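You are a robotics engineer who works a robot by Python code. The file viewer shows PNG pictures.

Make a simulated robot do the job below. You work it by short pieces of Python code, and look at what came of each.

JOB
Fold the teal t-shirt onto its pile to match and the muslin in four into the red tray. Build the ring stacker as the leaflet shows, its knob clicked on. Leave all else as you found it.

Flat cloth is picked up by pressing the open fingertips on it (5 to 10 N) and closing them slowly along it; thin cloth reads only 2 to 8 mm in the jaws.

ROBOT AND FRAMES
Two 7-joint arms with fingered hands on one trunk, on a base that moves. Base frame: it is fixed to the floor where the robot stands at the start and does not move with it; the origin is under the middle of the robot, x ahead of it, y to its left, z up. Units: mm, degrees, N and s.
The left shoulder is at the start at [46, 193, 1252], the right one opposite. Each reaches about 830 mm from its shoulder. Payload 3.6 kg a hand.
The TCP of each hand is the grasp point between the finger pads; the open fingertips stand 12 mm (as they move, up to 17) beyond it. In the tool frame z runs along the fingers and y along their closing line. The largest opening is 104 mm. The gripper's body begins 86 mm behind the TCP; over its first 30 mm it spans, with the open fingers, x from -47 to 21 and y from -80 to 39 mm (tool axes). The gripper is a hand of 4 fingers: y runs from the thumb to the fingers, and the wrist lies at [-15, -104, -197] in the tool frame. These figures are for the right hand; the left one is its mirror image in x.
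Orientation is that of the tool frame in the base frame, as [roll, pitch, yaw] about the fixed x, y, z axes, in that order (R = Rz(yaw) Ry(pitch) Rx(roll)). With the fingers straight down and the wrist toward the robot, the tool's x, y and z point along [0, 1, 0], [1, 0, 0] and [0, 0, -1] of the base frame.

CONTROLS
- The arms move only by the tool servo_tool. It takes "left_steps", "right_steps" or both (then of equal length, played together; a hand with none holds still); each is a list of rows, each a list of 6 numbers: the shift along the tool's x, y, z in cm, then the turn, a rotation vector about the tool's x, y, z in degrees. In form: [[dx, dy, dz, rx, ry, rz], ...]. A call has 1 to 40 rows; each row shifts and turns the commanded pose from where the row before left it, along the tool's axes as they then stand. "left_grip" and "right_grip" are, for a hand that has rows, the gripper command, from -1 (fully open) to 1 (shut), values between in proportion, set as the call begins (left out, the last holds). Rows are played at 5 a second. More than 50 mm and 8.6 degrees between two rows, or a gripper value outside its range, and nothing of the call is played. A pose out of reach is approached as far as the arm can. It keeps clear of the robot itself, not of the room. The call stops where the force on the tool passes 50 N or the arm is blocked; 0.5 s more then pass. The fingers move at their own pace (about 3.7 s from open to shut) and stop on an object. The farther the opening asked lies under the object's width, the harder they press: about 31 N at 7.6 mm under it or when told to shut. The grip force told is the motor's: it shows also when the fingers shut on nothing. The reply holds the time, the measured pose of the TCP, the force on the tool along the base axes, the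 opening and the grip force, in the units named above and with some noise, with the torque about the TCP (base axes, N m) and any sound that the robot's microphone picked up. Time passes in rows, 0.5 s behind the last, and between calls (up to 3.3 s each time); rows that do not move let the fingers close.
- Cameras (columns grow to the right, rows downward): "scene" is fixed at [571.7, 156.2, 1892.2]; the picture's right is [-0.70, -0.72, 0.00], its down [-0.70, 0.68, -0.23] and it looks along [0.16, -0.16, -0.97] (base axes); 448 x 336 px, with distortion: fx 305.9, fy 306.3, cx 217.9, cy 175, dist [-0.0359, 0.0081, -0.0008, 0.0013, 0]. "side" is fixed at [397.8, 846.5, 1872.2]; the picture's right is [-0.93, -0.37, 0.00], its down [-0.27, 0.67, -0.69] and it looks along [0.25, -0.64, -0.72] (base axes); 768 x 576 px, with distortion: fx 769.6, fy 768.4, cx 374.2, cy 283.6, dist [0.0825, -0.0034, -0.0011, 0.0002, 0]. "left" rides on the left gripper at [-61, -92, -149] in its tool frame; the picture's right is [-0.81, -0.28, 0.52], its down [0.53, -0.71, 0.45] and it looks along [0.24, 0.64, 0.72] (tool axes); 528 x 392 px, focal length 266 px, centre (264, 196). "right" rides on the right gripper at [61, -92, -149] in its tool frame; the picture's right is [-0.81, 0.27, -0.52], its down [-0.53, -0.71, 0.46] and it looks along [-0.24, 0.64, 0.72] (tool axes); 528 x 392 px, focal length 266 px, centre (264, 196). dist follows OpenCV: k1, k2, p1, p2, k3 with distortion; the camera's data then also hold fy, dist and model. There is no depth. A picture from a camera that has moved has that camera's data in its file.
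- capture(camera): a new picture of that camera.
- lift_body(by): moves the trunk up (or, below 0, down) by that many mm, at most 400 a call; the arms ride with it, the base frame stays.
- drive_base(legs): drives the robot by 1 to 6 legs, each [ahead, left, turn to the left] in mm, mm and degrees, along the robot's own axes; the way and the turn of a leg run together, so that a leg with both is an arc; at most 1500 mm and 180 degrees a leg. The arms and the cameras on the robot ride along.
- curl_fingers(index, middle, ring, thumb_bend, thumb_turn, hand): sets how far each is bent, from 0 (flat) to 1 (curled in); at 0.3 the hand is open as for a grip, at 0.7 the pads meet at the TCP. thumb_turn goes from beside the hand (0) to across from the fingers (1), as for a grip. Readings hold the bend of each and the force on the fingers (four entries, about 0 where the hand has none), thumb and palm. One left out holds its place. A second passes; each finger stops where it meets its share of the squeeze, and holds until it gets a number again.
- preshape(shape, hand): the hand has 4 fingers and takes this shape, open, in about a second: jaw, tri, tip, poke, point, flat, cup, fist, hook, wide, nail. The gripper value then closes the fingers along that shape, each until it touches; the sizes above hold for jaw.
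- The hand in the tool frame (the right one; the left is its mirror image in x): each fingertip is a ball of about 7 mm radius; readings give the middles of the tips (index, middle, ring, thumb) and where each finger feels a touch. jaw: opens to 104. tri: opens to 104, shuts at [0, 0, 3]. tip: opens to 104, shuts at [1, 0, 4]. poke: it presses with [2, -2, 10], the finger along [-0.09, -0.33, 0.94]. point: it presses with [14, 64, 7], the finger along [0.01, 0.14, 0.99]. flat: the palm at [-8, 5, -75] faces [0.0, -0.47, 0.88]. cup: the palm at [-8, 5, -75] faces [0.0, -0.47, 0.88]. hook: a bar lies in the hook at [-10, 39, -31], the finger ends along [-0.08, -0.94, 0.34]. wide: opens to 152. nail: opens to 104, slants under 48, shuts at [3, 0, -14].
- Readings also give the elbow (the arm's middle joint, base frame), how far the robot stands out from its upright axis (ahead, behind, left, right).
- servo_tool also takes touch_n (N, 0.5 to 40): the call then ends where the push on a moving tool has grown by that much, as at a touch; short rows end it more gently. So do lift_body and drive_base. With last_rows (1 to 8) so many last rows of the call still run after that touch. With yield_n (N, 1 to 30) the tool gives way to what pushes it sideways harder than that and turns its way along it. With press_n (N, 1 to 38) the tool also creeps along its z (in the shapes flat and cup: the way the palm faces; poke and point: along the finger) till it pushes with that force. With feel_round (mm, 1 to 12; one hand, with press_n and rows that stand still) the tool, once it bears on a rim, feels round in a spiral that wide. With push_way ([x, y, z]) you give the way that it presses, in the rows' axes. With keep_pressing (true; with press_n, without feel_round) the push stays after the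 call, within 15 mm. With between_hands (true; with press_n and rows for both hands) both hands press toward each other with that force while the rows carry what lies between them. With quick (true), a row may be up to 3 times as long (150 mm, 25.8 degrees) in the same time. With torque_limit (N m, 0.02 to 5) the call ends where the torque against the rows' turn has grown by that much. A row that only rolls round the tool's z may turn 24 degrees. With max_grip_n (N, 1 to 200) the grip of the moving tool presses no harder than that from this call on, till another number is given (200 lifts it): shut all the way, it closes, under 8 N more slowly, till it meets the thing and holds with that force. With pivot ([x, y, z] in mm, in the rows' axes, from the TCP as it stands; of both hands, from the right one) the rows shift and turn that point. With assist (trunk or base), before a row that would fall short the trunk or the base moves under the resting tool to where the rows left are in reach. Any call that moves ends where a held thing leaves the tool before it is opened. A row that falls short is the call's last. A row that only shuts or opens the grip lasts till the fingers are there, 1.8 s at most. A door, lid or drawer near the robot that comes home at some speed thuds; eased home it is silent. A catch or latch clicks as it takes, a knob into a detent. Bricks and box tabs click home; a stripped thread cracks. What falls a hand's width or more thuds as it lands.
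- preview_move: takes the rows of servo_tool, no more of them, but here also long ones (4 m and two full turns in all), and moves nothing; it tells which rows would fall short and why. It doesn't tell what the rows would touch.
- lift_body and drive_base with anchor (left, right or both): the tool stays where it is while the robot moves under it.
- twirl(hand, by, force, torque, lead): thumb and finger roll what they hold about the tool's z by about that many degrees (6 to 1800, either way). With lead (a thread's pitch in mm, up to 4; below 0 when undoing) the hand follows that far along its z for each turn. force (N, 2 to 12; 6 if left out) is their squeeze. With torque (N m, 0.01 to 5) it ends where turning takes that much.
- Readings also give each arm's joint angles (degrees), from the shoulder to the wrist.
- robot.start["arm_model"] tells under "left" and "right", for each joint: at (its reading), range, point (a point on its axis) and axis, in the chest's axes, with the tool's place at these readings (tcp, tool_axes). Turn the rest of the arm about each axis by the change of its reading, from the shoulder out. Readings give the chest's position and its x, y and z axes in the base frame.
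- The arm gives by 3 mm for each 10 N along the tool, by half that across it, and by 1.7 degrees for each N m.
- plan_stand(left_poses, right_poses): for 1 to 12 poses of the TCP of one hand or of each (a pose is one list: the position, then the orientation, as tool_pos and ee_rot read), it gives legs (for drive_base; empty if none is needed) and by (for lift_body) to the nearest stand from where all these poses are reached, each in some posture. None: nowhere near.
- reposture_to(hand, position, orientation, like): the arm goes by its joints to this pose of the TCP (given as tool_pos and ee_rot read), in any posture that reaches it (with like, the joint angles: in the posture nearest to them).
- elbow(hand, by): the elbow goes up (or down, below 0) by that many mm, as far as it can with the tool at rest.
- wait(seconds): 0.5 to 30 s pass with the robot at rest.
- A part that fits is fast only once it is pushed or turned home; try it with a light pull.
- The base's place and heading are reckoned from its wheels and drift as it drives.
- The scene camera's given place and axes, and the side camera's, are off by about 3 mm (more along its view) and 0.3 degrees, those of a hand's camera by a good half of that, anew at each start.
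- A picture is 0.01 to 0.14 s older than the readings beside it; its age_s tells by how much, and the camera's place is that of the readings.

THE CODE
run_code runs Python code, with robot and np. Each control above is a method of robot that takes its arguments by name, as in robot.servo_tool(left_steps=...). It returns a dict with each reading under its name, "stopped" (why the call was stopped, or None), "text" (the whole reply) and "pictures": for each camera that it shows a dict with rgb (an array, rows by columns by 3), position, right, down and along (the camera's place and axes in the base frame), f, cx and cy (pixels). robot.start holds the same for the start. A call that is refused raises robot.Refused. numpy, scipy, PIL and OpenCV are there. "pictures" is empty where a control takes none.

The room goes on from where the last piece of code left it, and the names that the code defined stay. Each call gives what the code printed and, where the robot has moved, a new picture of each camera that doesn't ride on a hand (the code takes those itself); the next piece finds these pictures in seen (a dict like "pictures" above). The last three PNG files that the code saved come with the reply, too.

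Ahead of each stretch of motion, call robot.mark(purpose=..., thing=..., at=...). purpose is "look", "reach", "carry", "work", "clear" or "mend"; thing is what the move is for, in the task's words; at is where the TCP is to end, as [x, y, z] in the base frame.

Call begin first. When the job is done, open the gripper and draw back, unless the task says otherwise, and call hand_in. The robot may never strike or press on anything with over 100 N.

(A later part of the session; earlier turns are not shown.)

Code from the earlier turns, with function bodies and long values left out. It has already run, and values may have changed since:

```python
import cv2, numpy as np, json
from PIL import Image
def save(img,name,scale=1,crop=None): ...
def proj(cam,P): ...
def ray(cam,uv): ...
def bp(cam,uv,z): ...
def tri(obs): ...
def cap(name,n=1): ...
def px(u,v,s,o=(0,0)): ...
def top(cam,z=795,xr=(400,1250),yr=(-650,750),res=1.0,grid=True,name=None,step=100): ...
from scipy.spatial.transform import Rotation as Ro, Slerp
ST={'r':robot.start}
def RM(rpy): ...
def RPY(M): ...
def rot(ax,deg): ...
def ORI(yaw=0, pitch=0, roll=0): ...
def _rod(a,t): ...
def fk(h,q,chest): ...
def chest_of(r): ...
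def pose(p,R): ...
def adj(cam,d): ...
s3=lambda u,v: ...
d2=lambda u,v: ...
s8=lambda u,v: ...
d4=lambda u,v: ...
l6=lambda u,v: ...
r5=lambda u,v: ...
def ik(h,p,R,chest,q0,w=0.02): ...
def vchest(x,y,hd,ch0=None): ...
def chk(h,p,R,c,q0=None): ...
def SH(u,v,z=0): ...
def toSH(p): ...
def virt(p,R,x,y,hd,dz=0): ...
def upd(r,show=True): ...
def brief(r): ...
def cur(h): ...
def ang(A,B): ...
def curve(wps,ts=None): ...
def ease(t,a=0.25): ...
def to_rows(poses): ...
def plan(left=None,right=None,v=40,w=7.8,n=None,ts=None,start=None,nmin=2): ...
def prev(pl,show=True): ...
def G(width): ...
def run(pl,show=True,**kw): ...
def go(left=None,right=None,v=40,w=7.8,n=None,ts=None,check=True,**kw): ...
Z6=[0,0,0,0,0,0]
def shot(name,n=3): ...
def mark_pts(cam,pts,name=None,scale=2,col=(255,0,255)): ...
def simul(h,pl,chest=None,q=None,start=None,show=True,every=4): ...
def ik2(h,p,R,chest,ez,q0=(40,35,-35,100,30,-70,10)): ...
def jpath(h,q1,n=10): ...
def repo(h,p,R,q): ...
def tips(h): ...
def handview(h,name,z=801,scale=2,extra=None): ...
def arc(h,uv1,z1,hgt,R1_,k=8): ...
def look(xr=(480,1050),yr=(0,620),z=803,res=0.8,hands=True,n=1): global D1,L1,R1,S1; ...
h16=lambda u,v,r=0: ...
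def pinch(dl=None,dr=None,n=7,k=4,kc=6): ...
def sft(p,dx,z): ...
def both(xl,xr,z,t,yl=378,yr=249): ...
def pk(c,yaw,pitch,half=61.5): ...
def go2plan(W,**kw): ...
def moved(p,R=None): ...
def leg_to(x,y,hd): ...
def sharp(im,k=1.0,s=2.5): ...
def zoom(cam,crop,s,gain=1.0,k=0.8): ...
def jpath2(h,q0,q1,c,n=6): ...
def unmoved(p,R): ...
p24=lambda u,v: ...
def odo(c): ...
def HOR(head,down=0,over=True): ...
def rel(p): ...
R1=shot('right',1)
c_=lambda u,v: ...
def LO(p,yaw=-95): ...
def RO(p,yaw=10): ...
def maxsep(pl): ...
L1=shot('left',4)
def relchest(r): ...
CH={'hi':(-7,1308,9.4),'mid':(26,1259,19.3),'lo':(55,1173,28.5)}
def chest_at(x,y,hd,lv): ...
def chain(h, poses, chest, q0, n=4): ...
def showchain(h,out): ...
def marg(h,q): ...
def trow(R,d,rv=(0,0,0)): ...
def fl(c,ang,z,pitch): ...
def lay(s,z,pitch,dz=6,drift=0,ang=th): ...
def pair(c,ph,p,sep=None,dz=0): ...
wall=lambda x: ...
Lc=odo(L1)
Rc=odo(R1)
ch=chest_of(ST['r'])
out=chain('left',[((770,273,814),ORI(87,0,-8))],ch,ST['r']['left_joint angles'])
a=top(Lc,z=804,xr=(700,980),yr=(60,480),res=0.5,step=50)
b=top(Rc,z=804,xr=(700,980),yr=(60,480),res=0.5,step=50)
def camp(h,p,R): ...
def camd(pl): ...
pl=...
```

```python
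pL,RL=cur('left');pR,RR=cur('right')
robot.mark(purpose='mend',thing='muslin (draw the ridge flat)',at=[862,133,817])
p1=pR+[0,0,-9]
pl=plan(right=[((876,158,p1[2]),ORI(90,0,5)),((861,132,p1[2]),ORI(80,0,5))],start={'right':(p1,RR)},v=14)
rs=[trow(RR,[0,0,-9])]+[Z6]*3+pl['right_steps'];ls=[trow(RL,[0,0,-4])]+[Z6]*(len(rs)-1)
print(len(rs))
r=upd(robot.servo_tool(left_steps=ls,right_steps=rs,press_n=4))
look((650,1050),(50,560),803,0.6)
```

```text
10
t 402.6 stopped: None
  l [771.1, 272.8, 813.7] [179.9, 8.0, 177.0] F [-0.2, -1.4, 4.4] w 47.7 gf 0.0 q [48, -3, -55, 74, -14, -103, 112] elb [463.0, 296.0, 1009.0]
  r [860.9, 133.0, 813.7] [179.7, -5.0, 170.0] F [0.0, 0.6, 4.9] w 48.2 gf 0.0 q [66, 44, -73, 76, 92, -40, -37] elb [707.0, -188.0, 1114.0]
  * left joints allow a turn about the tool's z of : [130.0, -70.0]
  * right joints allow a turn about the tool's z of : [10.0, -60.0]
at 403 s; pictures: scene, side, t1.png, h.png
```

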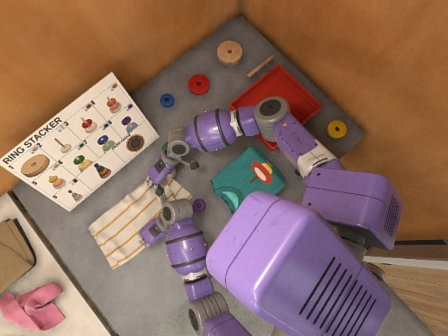

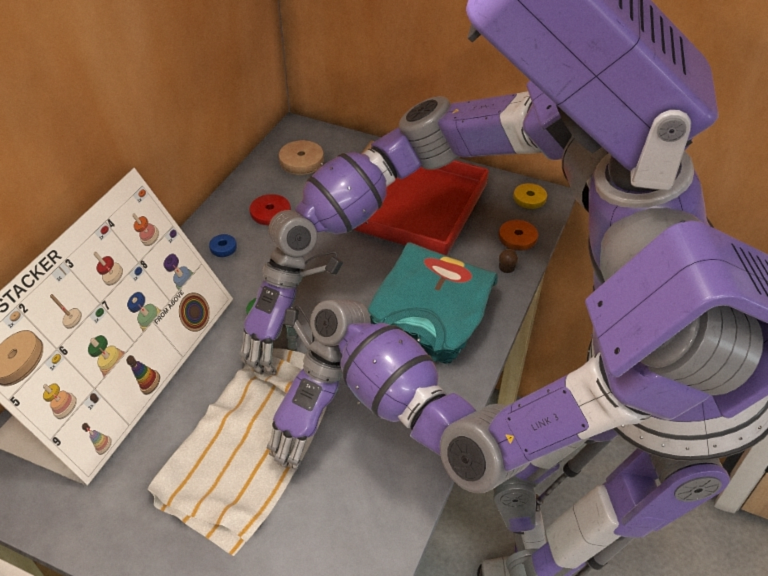

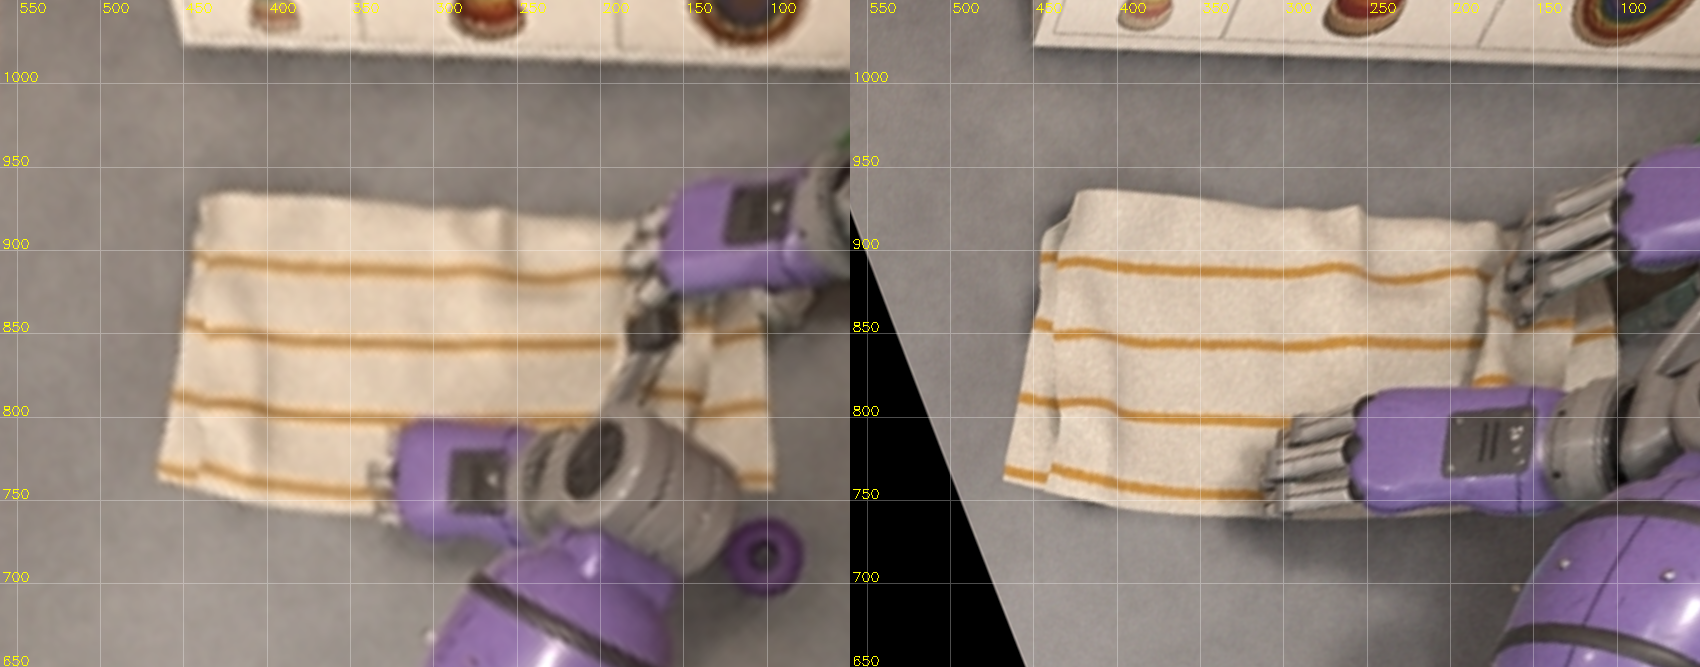

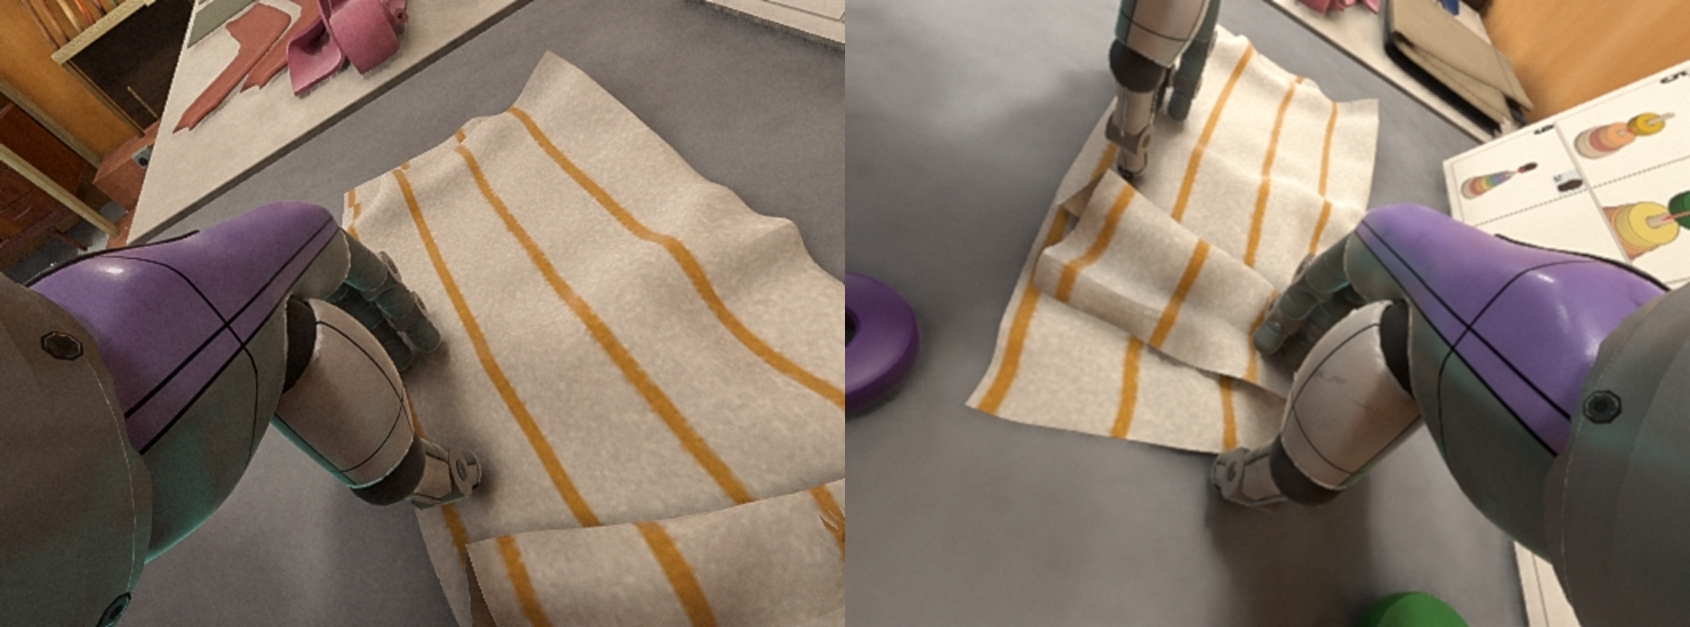

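```python
ch=chest_of(ST['r']);print(ch[0])
cl=camp('left',*cur('left'));print(cl)
for p,R in [((903,262,814),ORI(90,0,5)),((903,262,814),ORI(88,0,6)),((903,262,814),ORI(86,0,7)),((900,262,814),ORI(90,0,6)),((905,262,814),ORI(90,0,4))]:
    out=chain('right',[((885,170,845),ORI(84,0,5)),(p,R)],ch,ST['r']['right_joint angles'])
    print(p,np.round(np.linalg.norm(camp('right',p,R)-cl)),(camp('right',p,R)-cl).round());showchain('right',out[-1:])
pl=plan(right=[((866,138,838),ORI(81,0,5)),((895,200,848),ORI(87,0,6)),((903,255,838),ORI(90,0,6)),((903,262,820),ORI(90,0,6))],v=35)
print(camd(pl));prev(pl)
```

```text
[ 352.1   77.1 1272.3]
[805.90903155 178.58920963 969.58026912]
(903, 262, 814) 50.0 [49. -9. -2.]
    r [ 78   8 -68  21 102 -55 -70] err 0.0 elbow [ 710.   16. 1123.]
(903, 262, 814) 49.0 [49. -7. -1.]
    r [ 78   8 -68  22 102 -54 -67] err 0.0 elbow [ 711.   13. 1122.]
(903, 262, 814) 49.0 [48. -5. -0.]
    r [ 77   9 -68  23 102 -54 -64] err 0.0 elbow [ 711.   10. 1121.]
(900, 262, 814) 50.0 [49. -9. -1.]
    r [ 78   7 -67  20 103 -56 -70] err 0.1 elbow [ 709.   19. 1124.]
(905, 262, 814) 49.0 [49. -9. -3.]
    r [ 77   9 -68  24 101 -54 -68] err 0.0 elbow [ 711.   10. 1122.]
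[128. 125. 110.  90.  73.  61.  55.  53.]
rows 8 every row is in reach
at 403 s; pictures: scene, side
```

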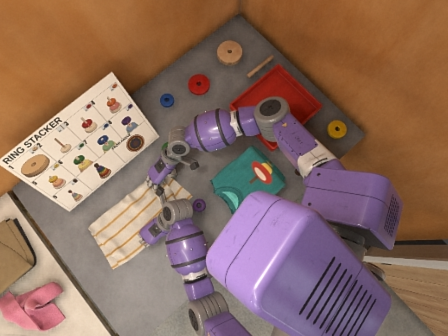

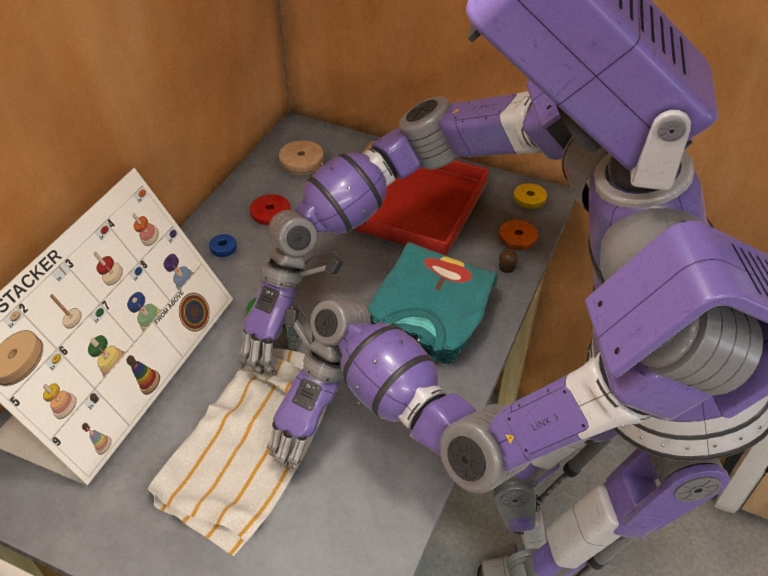

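```python
pl=plan(left=[((771.3,272.8,816),ORI(87,0,-8)),((771.6,272.8,817),ORI(86,0,-8.5)),((772,272.8,817),ORI(84.5,0,-9.5)),((772,272.8,817),ORI(84,0,-9.5))],
 right=[((866,138,838),ORI(81,0,5)),((893,200,848),ORI(87,0,6)),((900,255,836),ORI(90,0,6)),((900,262,819),ORI(90,0,6))],v=35)
print(camd(pl))
p2={k:v+[[0,0,1.2,0,0,0]] for k,v in pl.items()};prev(p2)
```

```text
[129. 125. 109.  89.  73.  62.  58.  58.]
rows 9 every row is in reach
at 403 s; pictures: scene, side
```

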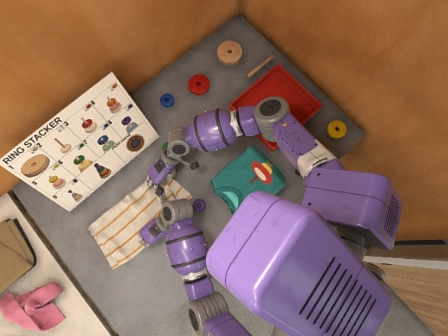

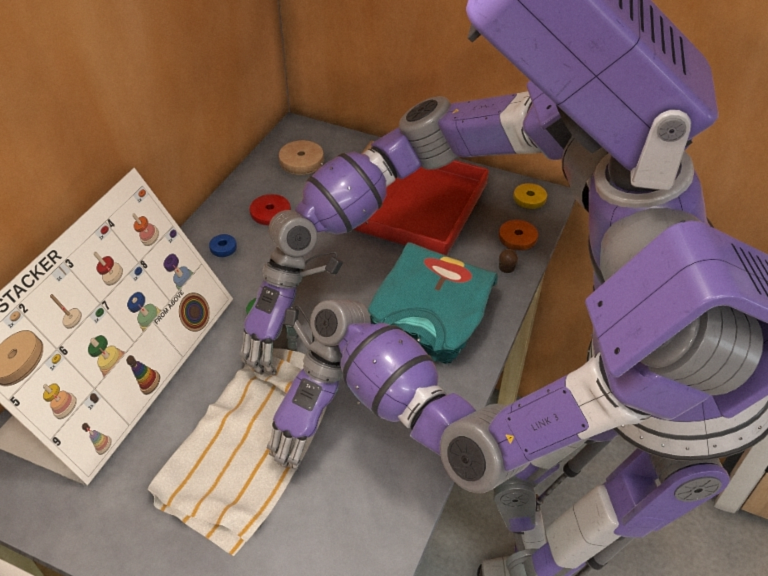

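```python
pl=plan(left=[((771.3,272.8,816),ORI(87,0,-8)),((771.6,272.8,817),ORI(86,0,-8.5)),((772,272.8,817),ORI(84.5,0,-9.5)),((772,272.8,817),ORI(84,0,-9.5))],
 right=[((863,134,842),ORI(81,0,5)),((889,192,858),ORI(87,0,6)),((900,255,842),ORI(90,0,6)),((900,262,821),ORI(90,0,6))],v=35)
print(camd(pl))
robot.mark(purpose='reach',thing='muslin (middle of the folded strip)',at=[900,262,815])
r=run(pl)
look((650,1050),(50,560),803,0.6)
```

```text
[129. 130. 123. 103.  86.  70.  63.  58.  58.]
t 404.8 stopped: None
  l [772.5, 272.6, 815.2] [-179.8, 9.5, 173.8] F [0.2, -0.3, 0.2] w 47.9 gf 0.0 q [49, 0, -58, 77, -11, -101, 112] elb [460.0, 312.0, 1010.0]
  r [899.3, 261.8, 819.3] [-180.0, -6.2, 179.9] F [-0.3, -0.5, -0.2] w 47.9 gf 0.0 q [77, 10, -66, 25, 100, -56, -66] elb [713.0, 6.0, 1121.0]
  * left joints allow a turn about the tool's z of : [140.0, -80.0]
  * right joints allow a turn about the tool's z of : [20.0, 0.0]
at 405 s; pictures: scene, side, t1.png, h.png
```

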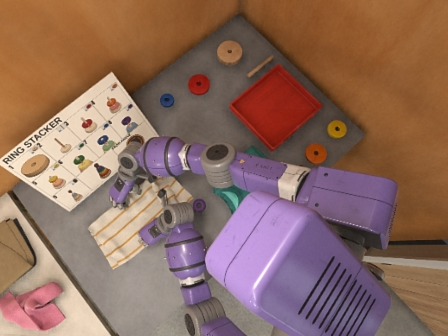

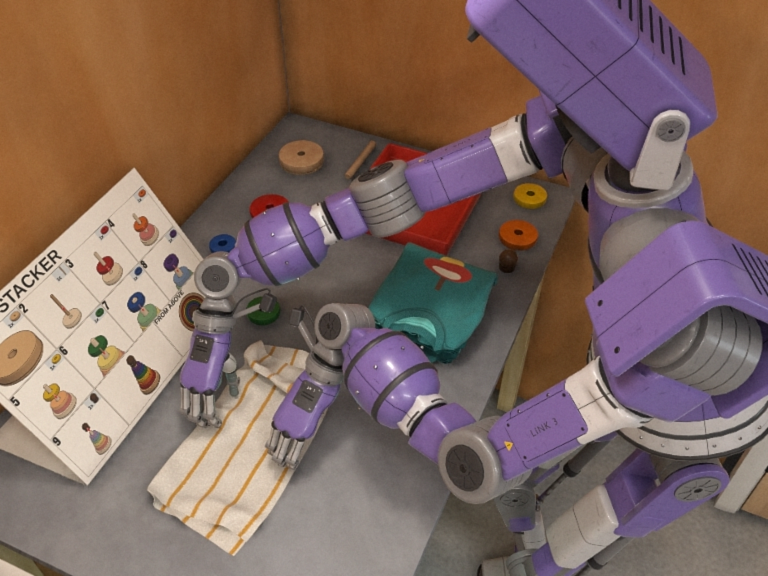

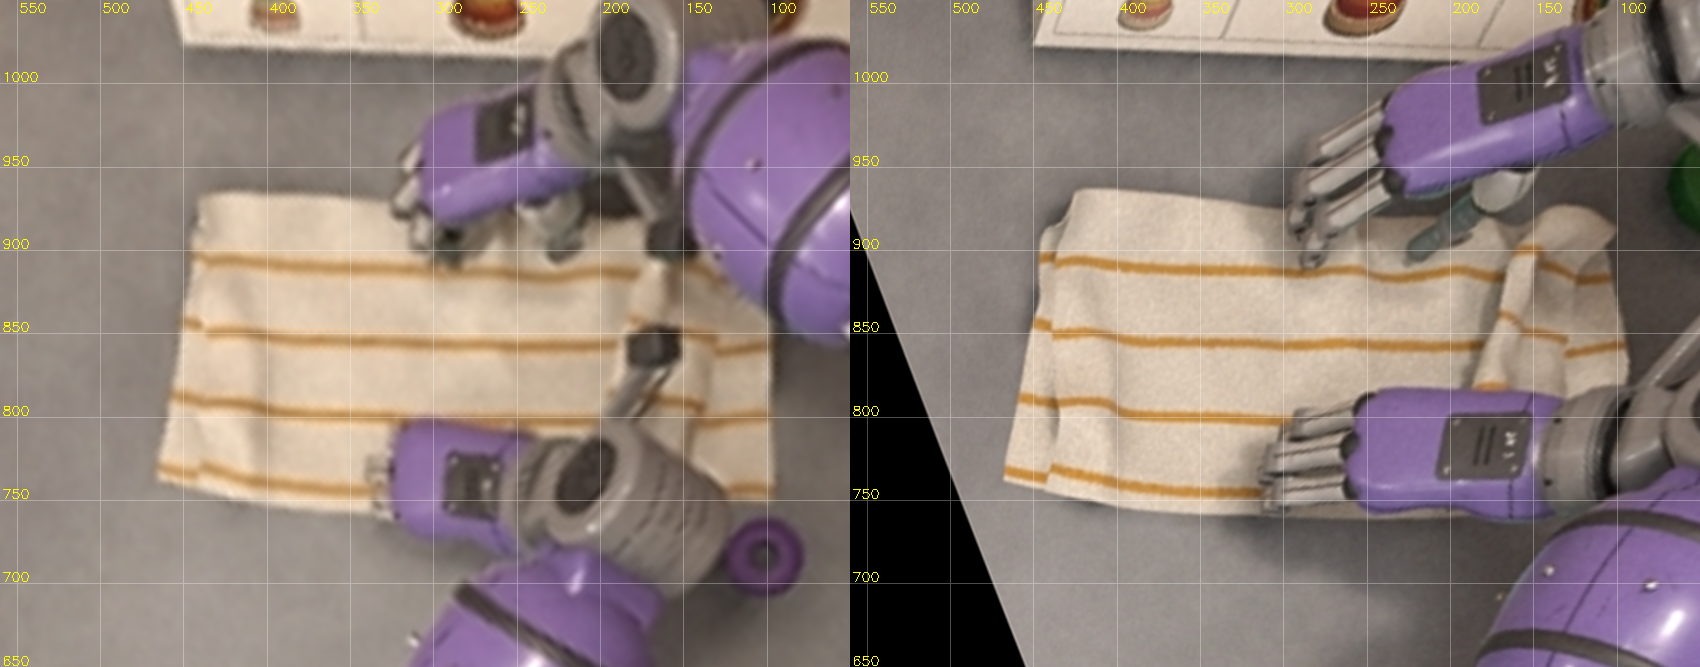

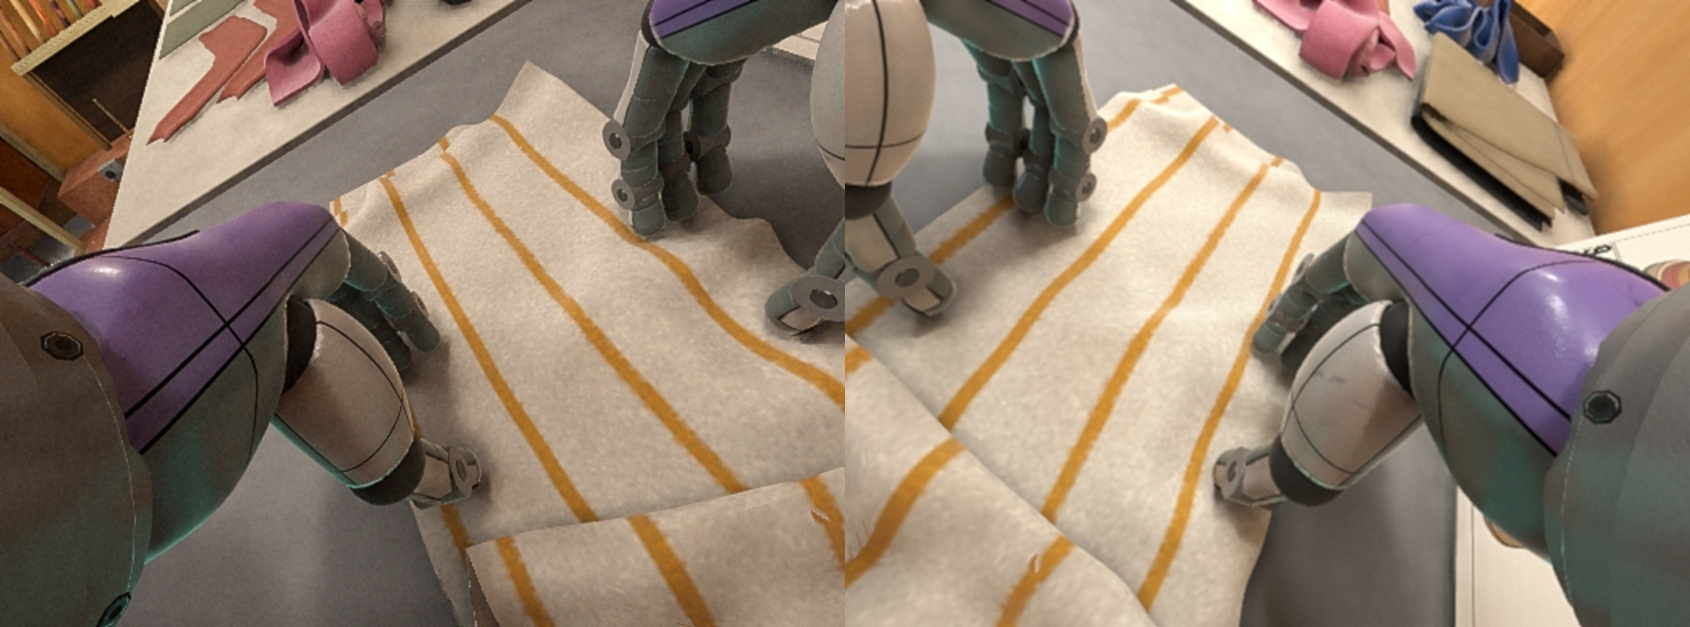

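```python
robot.mark(purpose='reach',thing='muslin (pinch its middle with both hands)',at=[900,262,813])
RL=cur('left')[1];RR=cur('right')[1]
r=pinch(RL.T@[0,0,-2],RR.T@[0,0,-6],n=8,k=4,kc=8)
look((650,1050),(50,560),803,0.6)
```

```text
t 406.2 stopped: None
  l [772.7, 272.4, 813.9] [179.7, 9.4, 173.8] F [-0.4, 0.6, 8.6] w 47.7 gf 0.2 q [49, -1, -58, 76, -12, -101, 113] elb [461.0, 310.0, 1010.0]
  r [900.6, 262.7, 812.6] [179.7, -5.8, 179.9] F [-1.3, -2.0, 9.4] w 48.1 gf 0.0 q [78, 5, -64, 16, 101, -56, -73] elb [707.0, 29.0, 1126.0]
  * left_mean force : [-0.6, 0.78, 9.19]
  * left_touch : [None, [15.2, 29.7, 11.5], None, None]
  * right_mean force : [-0.44, -1.37, 9.96]
  * left joints allow a turn about the tool's z of : [140.0, -80.0]
  * right joints allow a turn about the tool's z of : [0.0, 0.0]
t 410.4 stopped: None
  l [774.0, 270.9, 814.3] [-179.6, 9.9, 173.8] F [1.2, -2.5, 7.9] w 0.0 gf 25.2 q [49, 0, -58, 76, -11, -101, 113] elb [460.0, 311.0, 1010.0]
  r [899.8, 262.7, 812.7] [179.9, -6.0, 179.9] F [0.2, -0.3, 8.6] w 0.0 gf 25.2 q [78, 5, -64, 16, 101, -57, -72] elb [707.0, 29.0, 1127.0]
  * left_mean force : [1.09, -2.52, 8.36]
  * right_mean force : [-0.76, -0.21, 7.77]
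  * left joints allow a turn about the tool's z of : [140.0, -80.0]
  * right joints allow a turn about the tool's z of : [0.0, 0.0]
at 410 s; pictures: scene, side, t1.png, h.png
```

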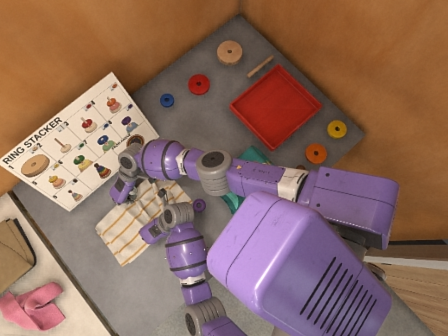

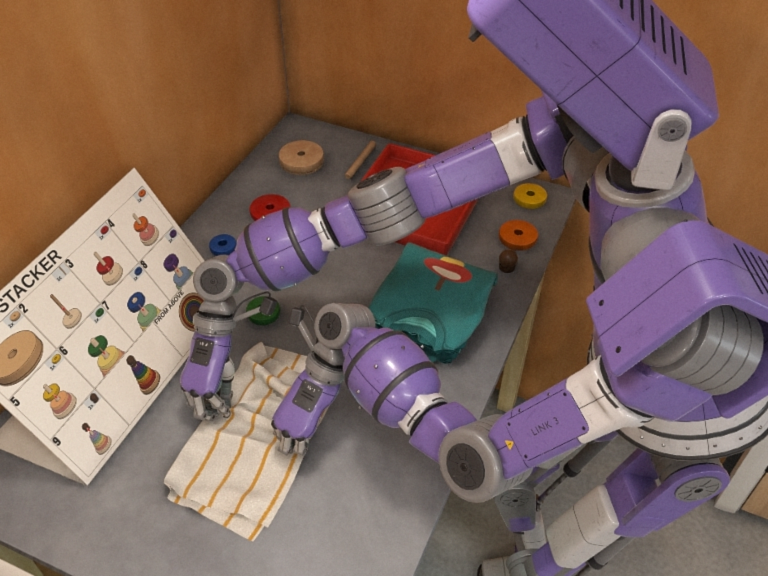

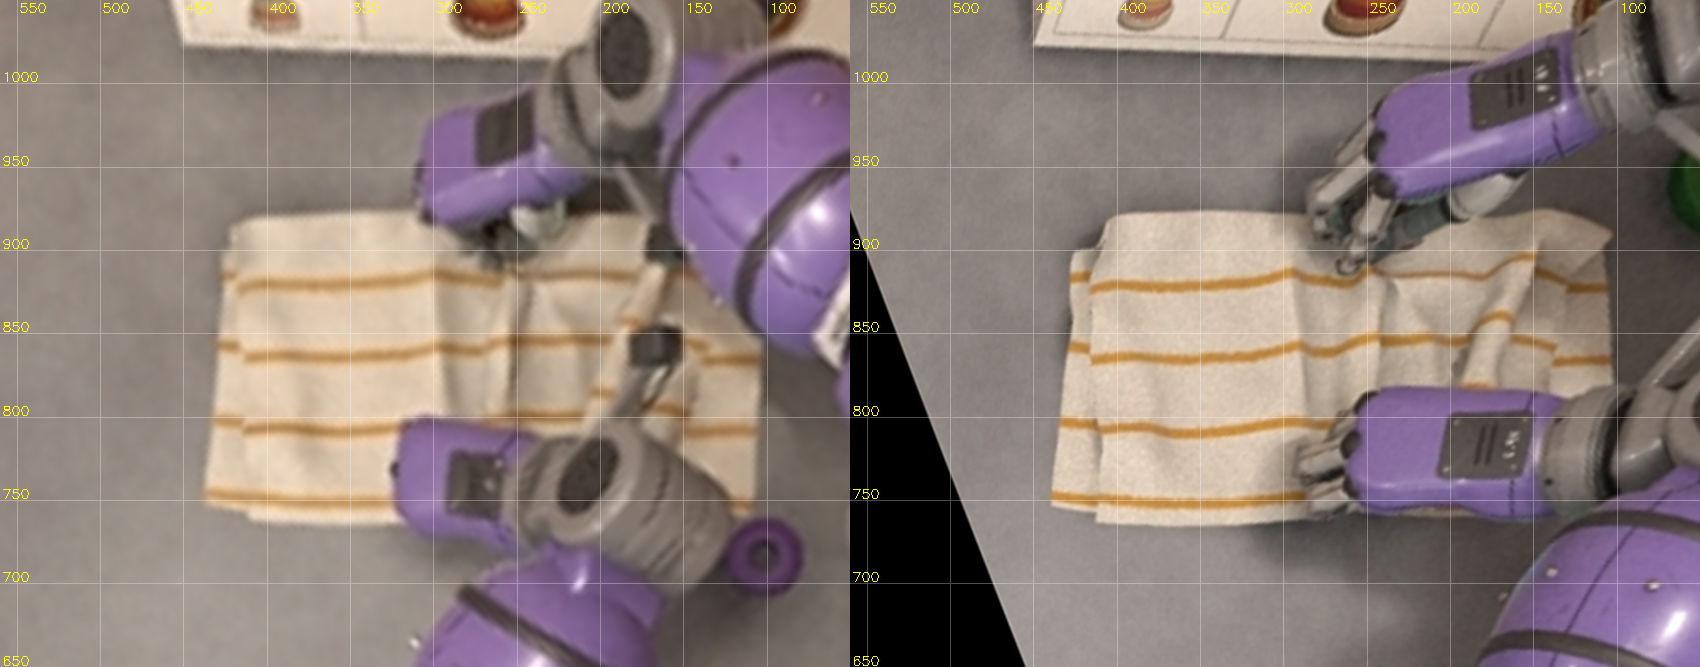

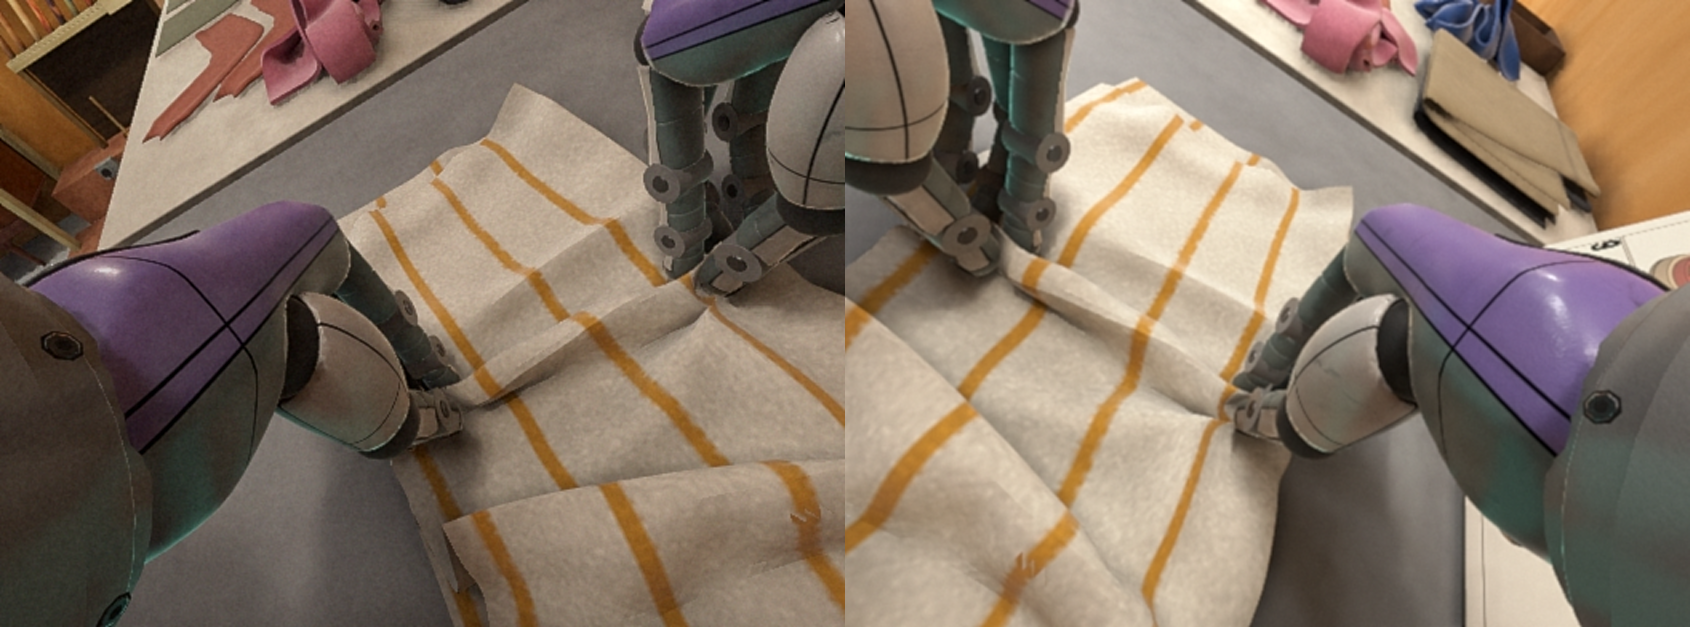

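```python
pL,RL=cur('left');pR,RR=cur('right')
robot.mark(purpose='mend',thing='muslin (even up the two halves in the pinch)',at=[899,249,814])
pl=plan(left=[(pL+[0,-2,7],ORI(84,-1,-9.5)),(pL+[-1.5,-13,8],ORI(84,-5,-9.5))],right=[(pR+[0,-2,7],ORI(90,-1,6)),(pR+[-1,-14,8],ORI(90,-3.5,6))],n=4)
print(camd(pl),prev(pl))
pl={k:v+[Z6] for k,v in pl.items()}
r=run(pl,left_grip=G(28),right_grip=G(28))
look((650,1050),(50,560),803,0.6)
```

```text
rows 4 every row is in reach
[56. 55. 55. 55.] True
t 411.6 stopped: None
  l [771.7, 259.4, 818.5] [-175.2, 9.2, 174.9] F [0.5, 0.1, 0.1] w 27.2 gf 0.1 q [48, -1, -56, 78, -8, -102, 112] elb [459.0, 308.0, 1009.0]
  r [898.3, 247.0, 816.7] [-176.3, -5.9, 179.5] F [-0.4, -0.3, -0.3] w 28.6 gf 0.1 q [77, 12, -68, 31, 96, -56, -60] elb [717.0, -7.0, 1120.0]
  * left joints allow a turn about the tool's z of : [120.0, -90.0]
  * right joints allow a turn about the tool's z of : [50.0, 0.0]
at 412 s; pictures: scene, side, t1.png, h.png
```

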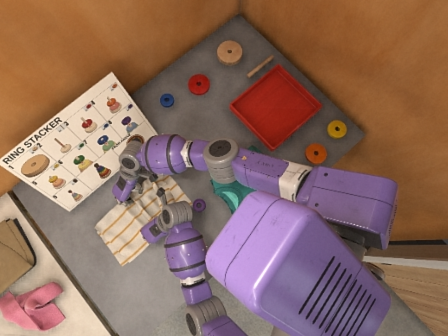

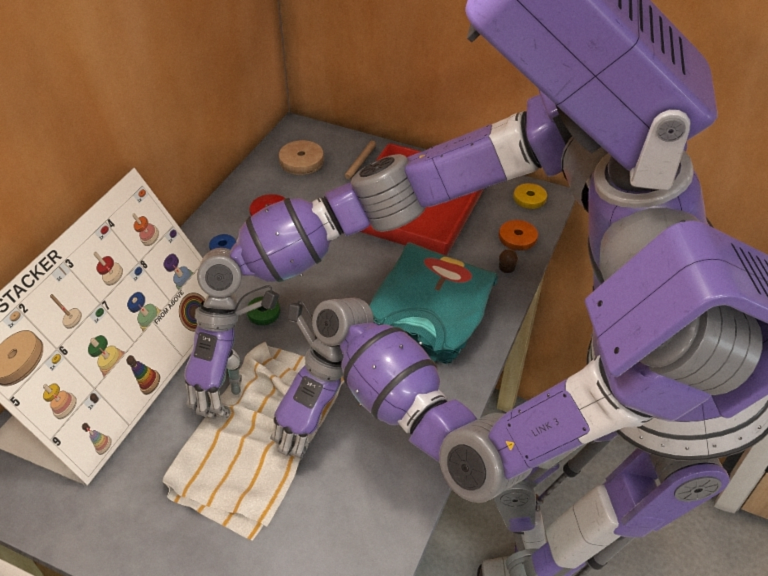

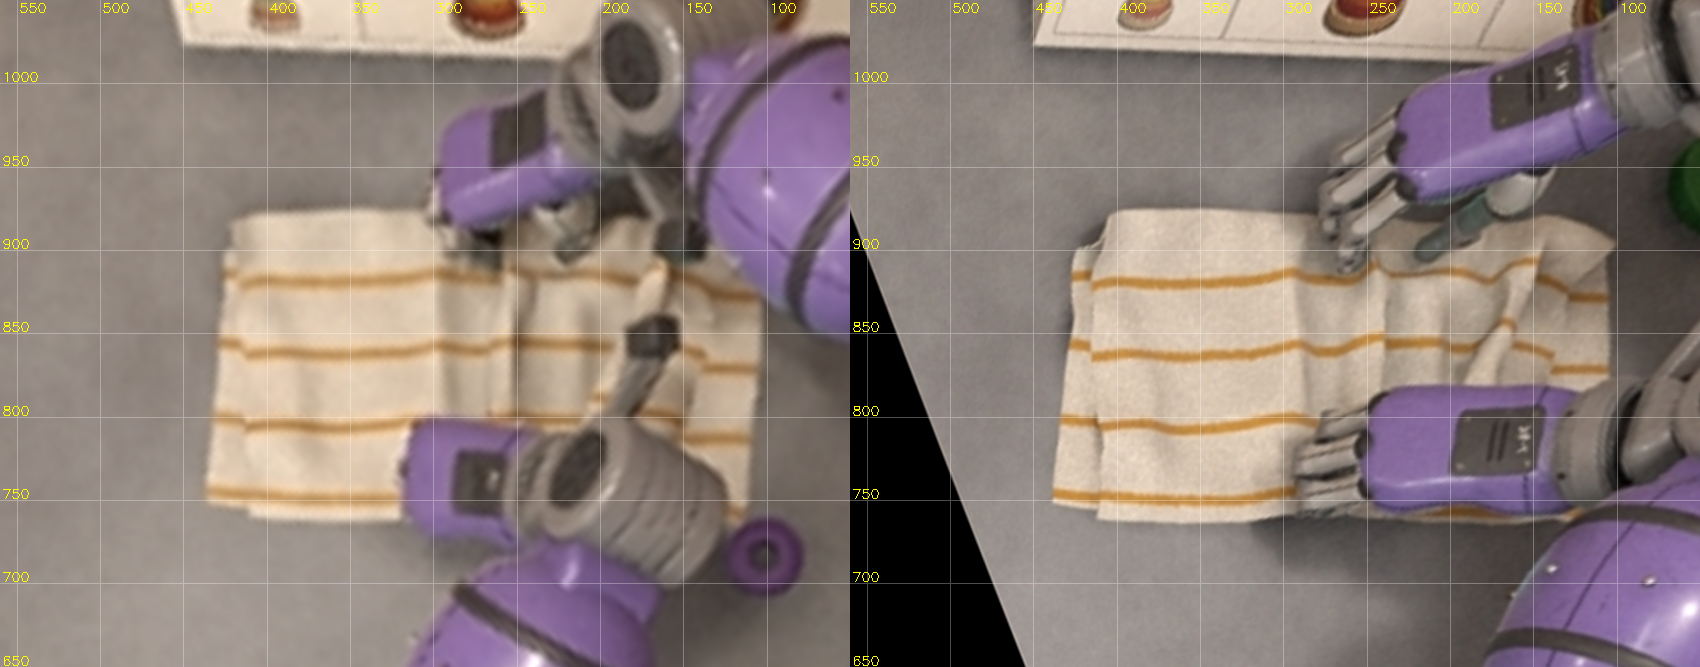

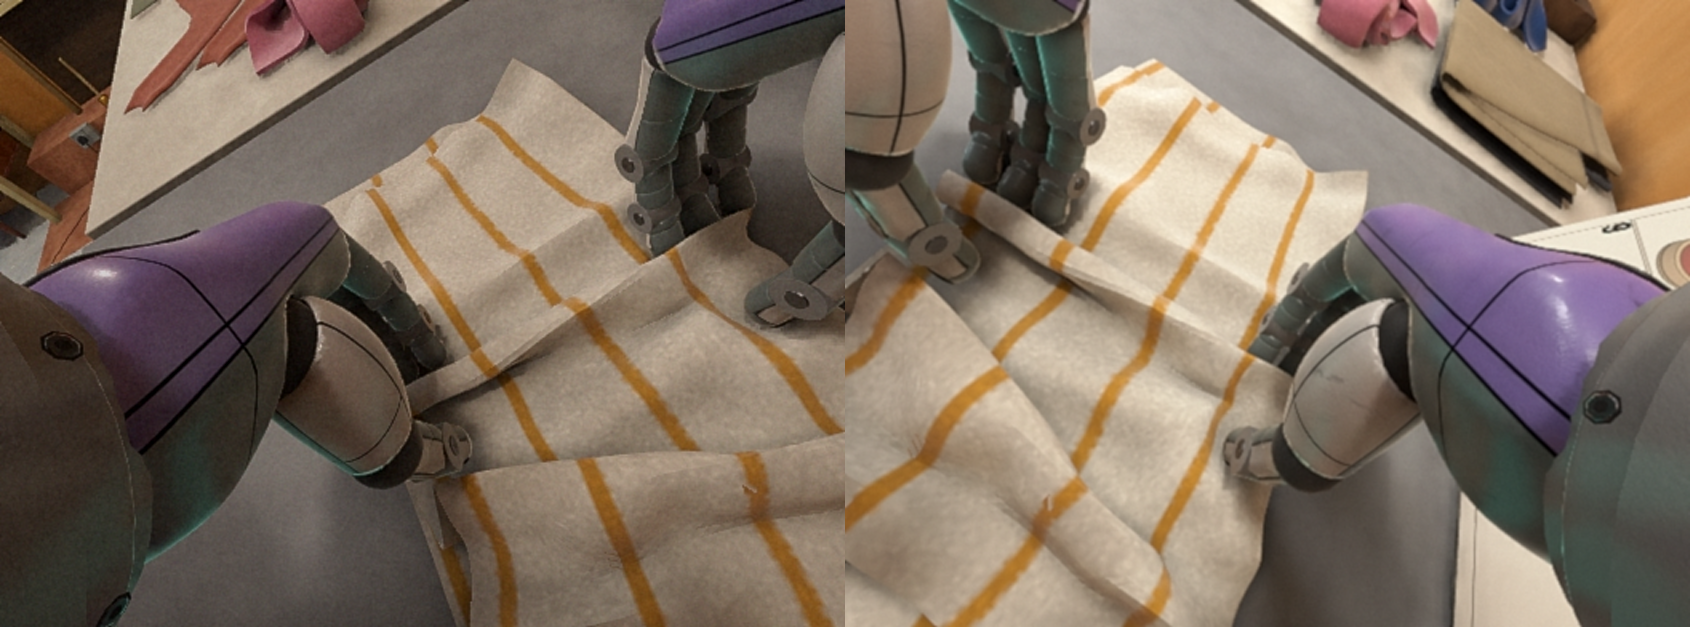

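```python
robot.mark(purpose='reach',thing='muslin (pinch its middle with both hands)',at=[898,247,813])
RL=cur('left')[1];RR=cur('right')[1]
r=pinch(RL.T@[0,0,-4],RR.T@[0,0,-4],n=8,k=3,kc=6)
look((650,1050),(50,560),803,0.6)
```

```text
t 412.9 stopped: None
  l [772.6, 259.5, 814.8] [-175.7, 9.2, 174.8] F [-0.1, 0.8, 10.0] w 27.0 gf 0.1 q [48, -1, -56, 77, -9, -101, 112] elb [460.0, 306.0, 1009.0]
  r [898.3, 249.8, 813.2] [-176.7, -6.0, 179.7] F [-0.6, -1.2, 11.7] w 27.0 gf 0.1 q [77, 10, -67, 25, 97, -57, -64] elb [713.0, 6.0, 1121.0]
  * left_mean force : [0.1, 1.19, 10.23]
  * right_mean force : [0.14, -0.13, 9.95]
  * left joints allow a turn about the tool's z of : [120.0, -80.0]
  * right joints allow a turn about the tool's z of : [50.0, 0.0]
t 415.8 stopped: None
  l [773.2, 257.9, 813.3] [-175.2, 9.5, 174.8] F [0.6, -1.8, 7.9] w 0.0 gf 25.1 q [48, -1, -56, 77, -9, -100, 112] elb [459.0, 306.0, 1008.0]
  r [898.4, 248.6, 812.9] [-176.3, -6.0, 179.6] F [-1.0, 0.3, 8.0] w 0.0 gf 24.9 q [77, 10, -67, 26, 97, -57, -64] elb [713.0, 5.0, 1121.0]
  * left_mean force : [0.71, -1.71, 7.62]
  * right_mean force : [-0.4, -0.03, 8.23]
  * left joints allow a turn about the tool's z of : [120.0, -80.0]
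  * right joints allow a turn about the tool's z of : [50.0, 0.0]
at 416 s; pictures: scene, side, t1.png, h.png
```

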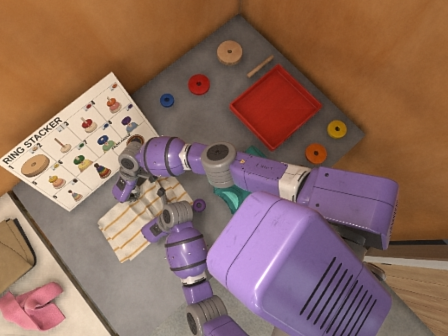

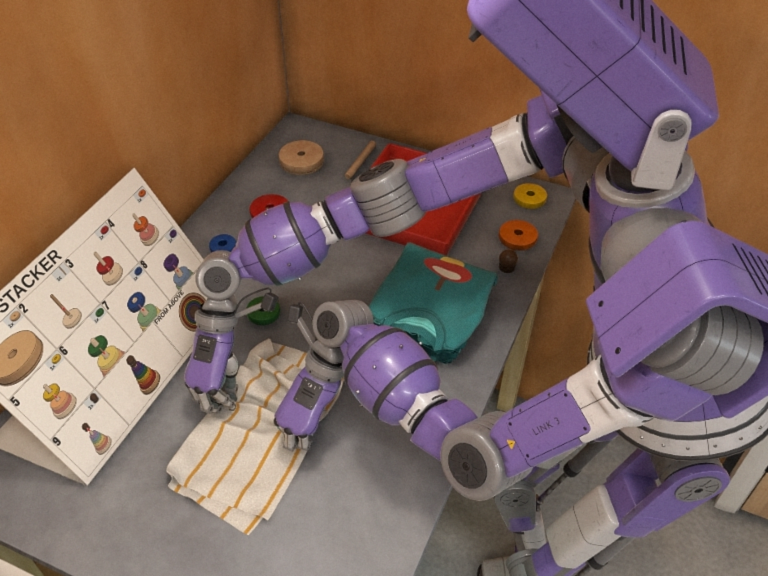

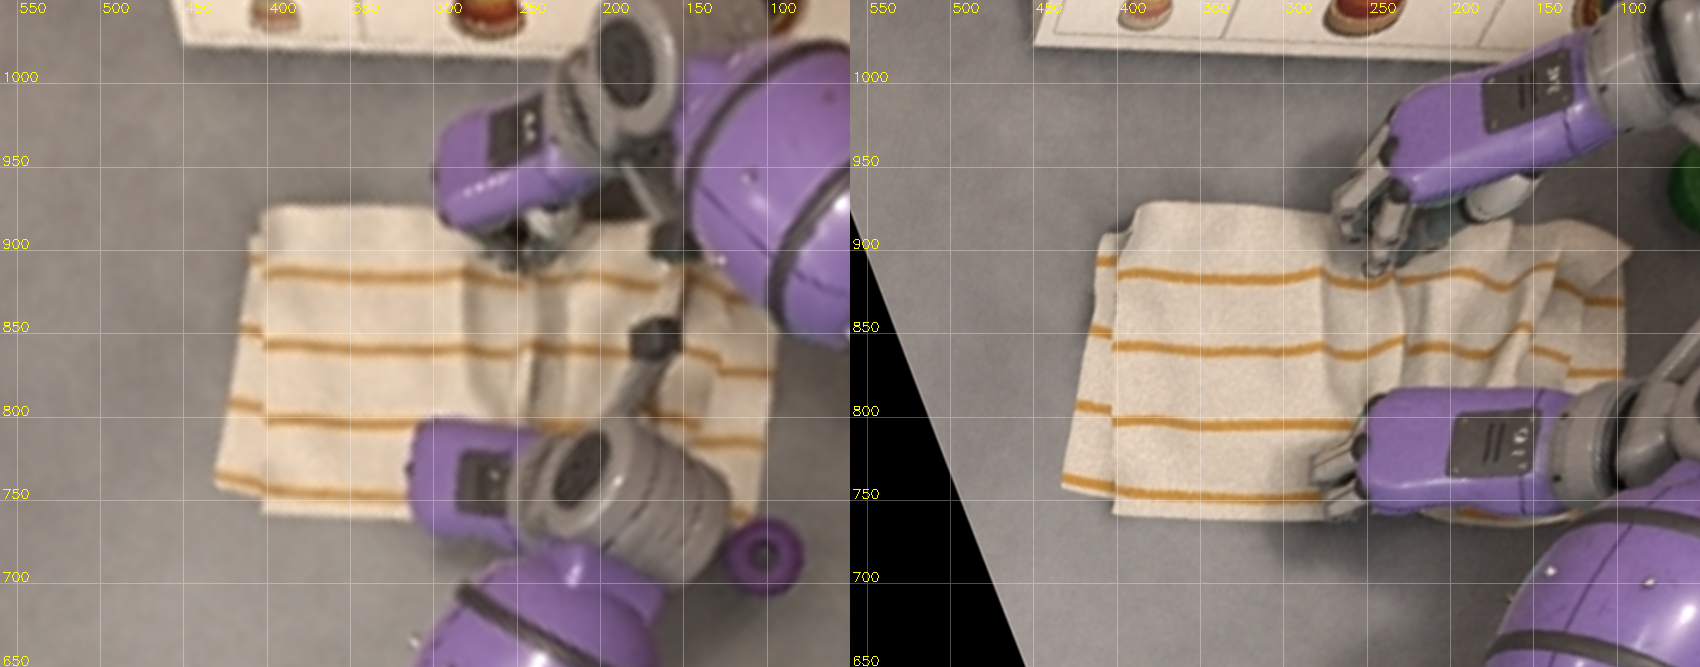

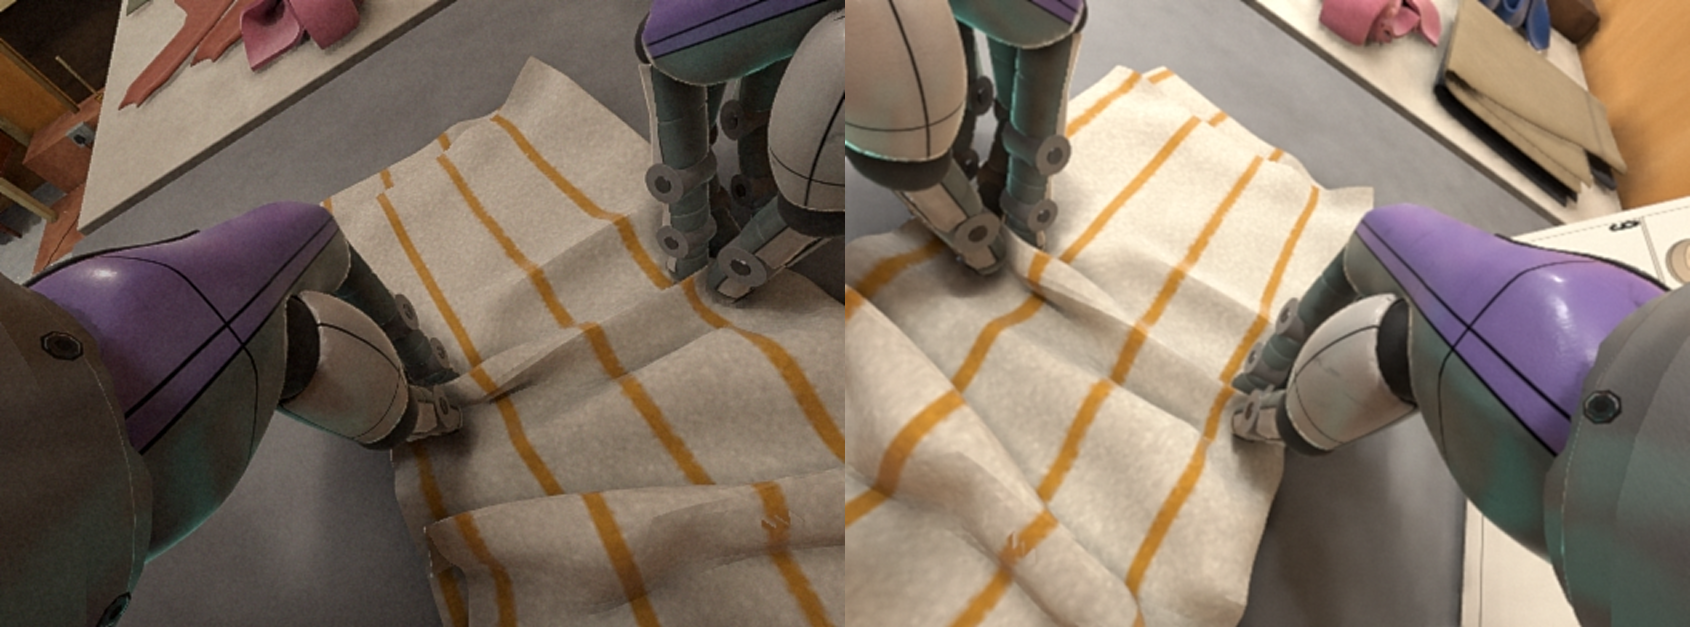

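```python
pL,RL=cur('left');pR,RR=cur('right')
robot.mark(purpose='mend',thing='muslin (line up its two layers)',at=[778,322,817])
pl=plan(left=[(pL+[0,0,12],RL),((774,272,846),ORI(85,-4,-9)),((777,308,842),ORI(87,-3,-8)),((778,322,821),ORI(88,-3,-8))],
 right=[(pR+[0,0,14],RR),((885,222,856),ORI(90,-3,6)),((822,112,852),ORI(93,-3,6)),((803,90,821),ORI(95,-3,6))],v=35,ts=None)
pl={'left_steps':[trow(RL,[0,0,0.01])]*1+pl['left_steps'],'right_steps':[trow(RR,[0,0,0.01])]*1+pl['right_steps']}
print(camd(pl),prev(pl))
simul('left',pl,every=2);simul('right',pl,every=2)
```

```text
rows 11 every row is in reach
[ 54.  54.  54.  57.  77. 113. 155. 193. 221. 235. 239.] True
l 0 [773. 258. 813.] [  48.   -1.  -56.   77.   -9. -100.  112.] 0.0 [ 458.  305. 1008.]
l 2 [773. 258. 824.] [  49.   -1.  -55.   79.   -9. -102.  111.] 0.0 [ 460.  307. 1010.]
l 4 [774. 271. 846.] [  50.   -0.  -54.   82.   -8. -106.  109.] 0.0 [ 464.  316. 1014.]
l 6 [776. 298. 844.] [  51.    2.  -53.   80.   -7. -105.  109.] 0.0 [ 464.  327. 1017.]
l 8 [778. 317. 832.] [  51.    3.  -52.   78.   -7. -102.  109.] 0.0 [ 463.  333. 1018.]
l 10 [778. 322. 821.] [  51.    3.  -52.   75.   -7. -100.  109.] 0.0 [ 462.  332. 1017.]
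r 0 [898. 249. 813.] [ 77.  10. -67.  26.  97. -57. -64.] 0.0 [ 713.    5. 1122.]
r 2 [897. 246. 836.] [ 77.  16. -69.  38.  95. -57. -55.] 0.0 [ 723.  -25. 1124.]
r 4 [874. 200. 856.] [ 74.  31. -70.  63.  92. -56. -44.] 0.0 [ 728. -109. 1122.]
r 6 [842. 143. 854.] [ 69.  43. -70.  79.  92. -54. -42.] 0.0 [ 716. -177. 1124.]
r 8 [814. 101. 843.] [ 65.  51. -70.  88.  93. -52. -43.] 0.0 [ 700. -219. 1127.]
r 10 [803.  90. 821.] [ 62.  51. -71.  88.  93. -50. -47.] 0.0 [ 693. -225. 1120.]
at 416 s; pictures: scene, side
```

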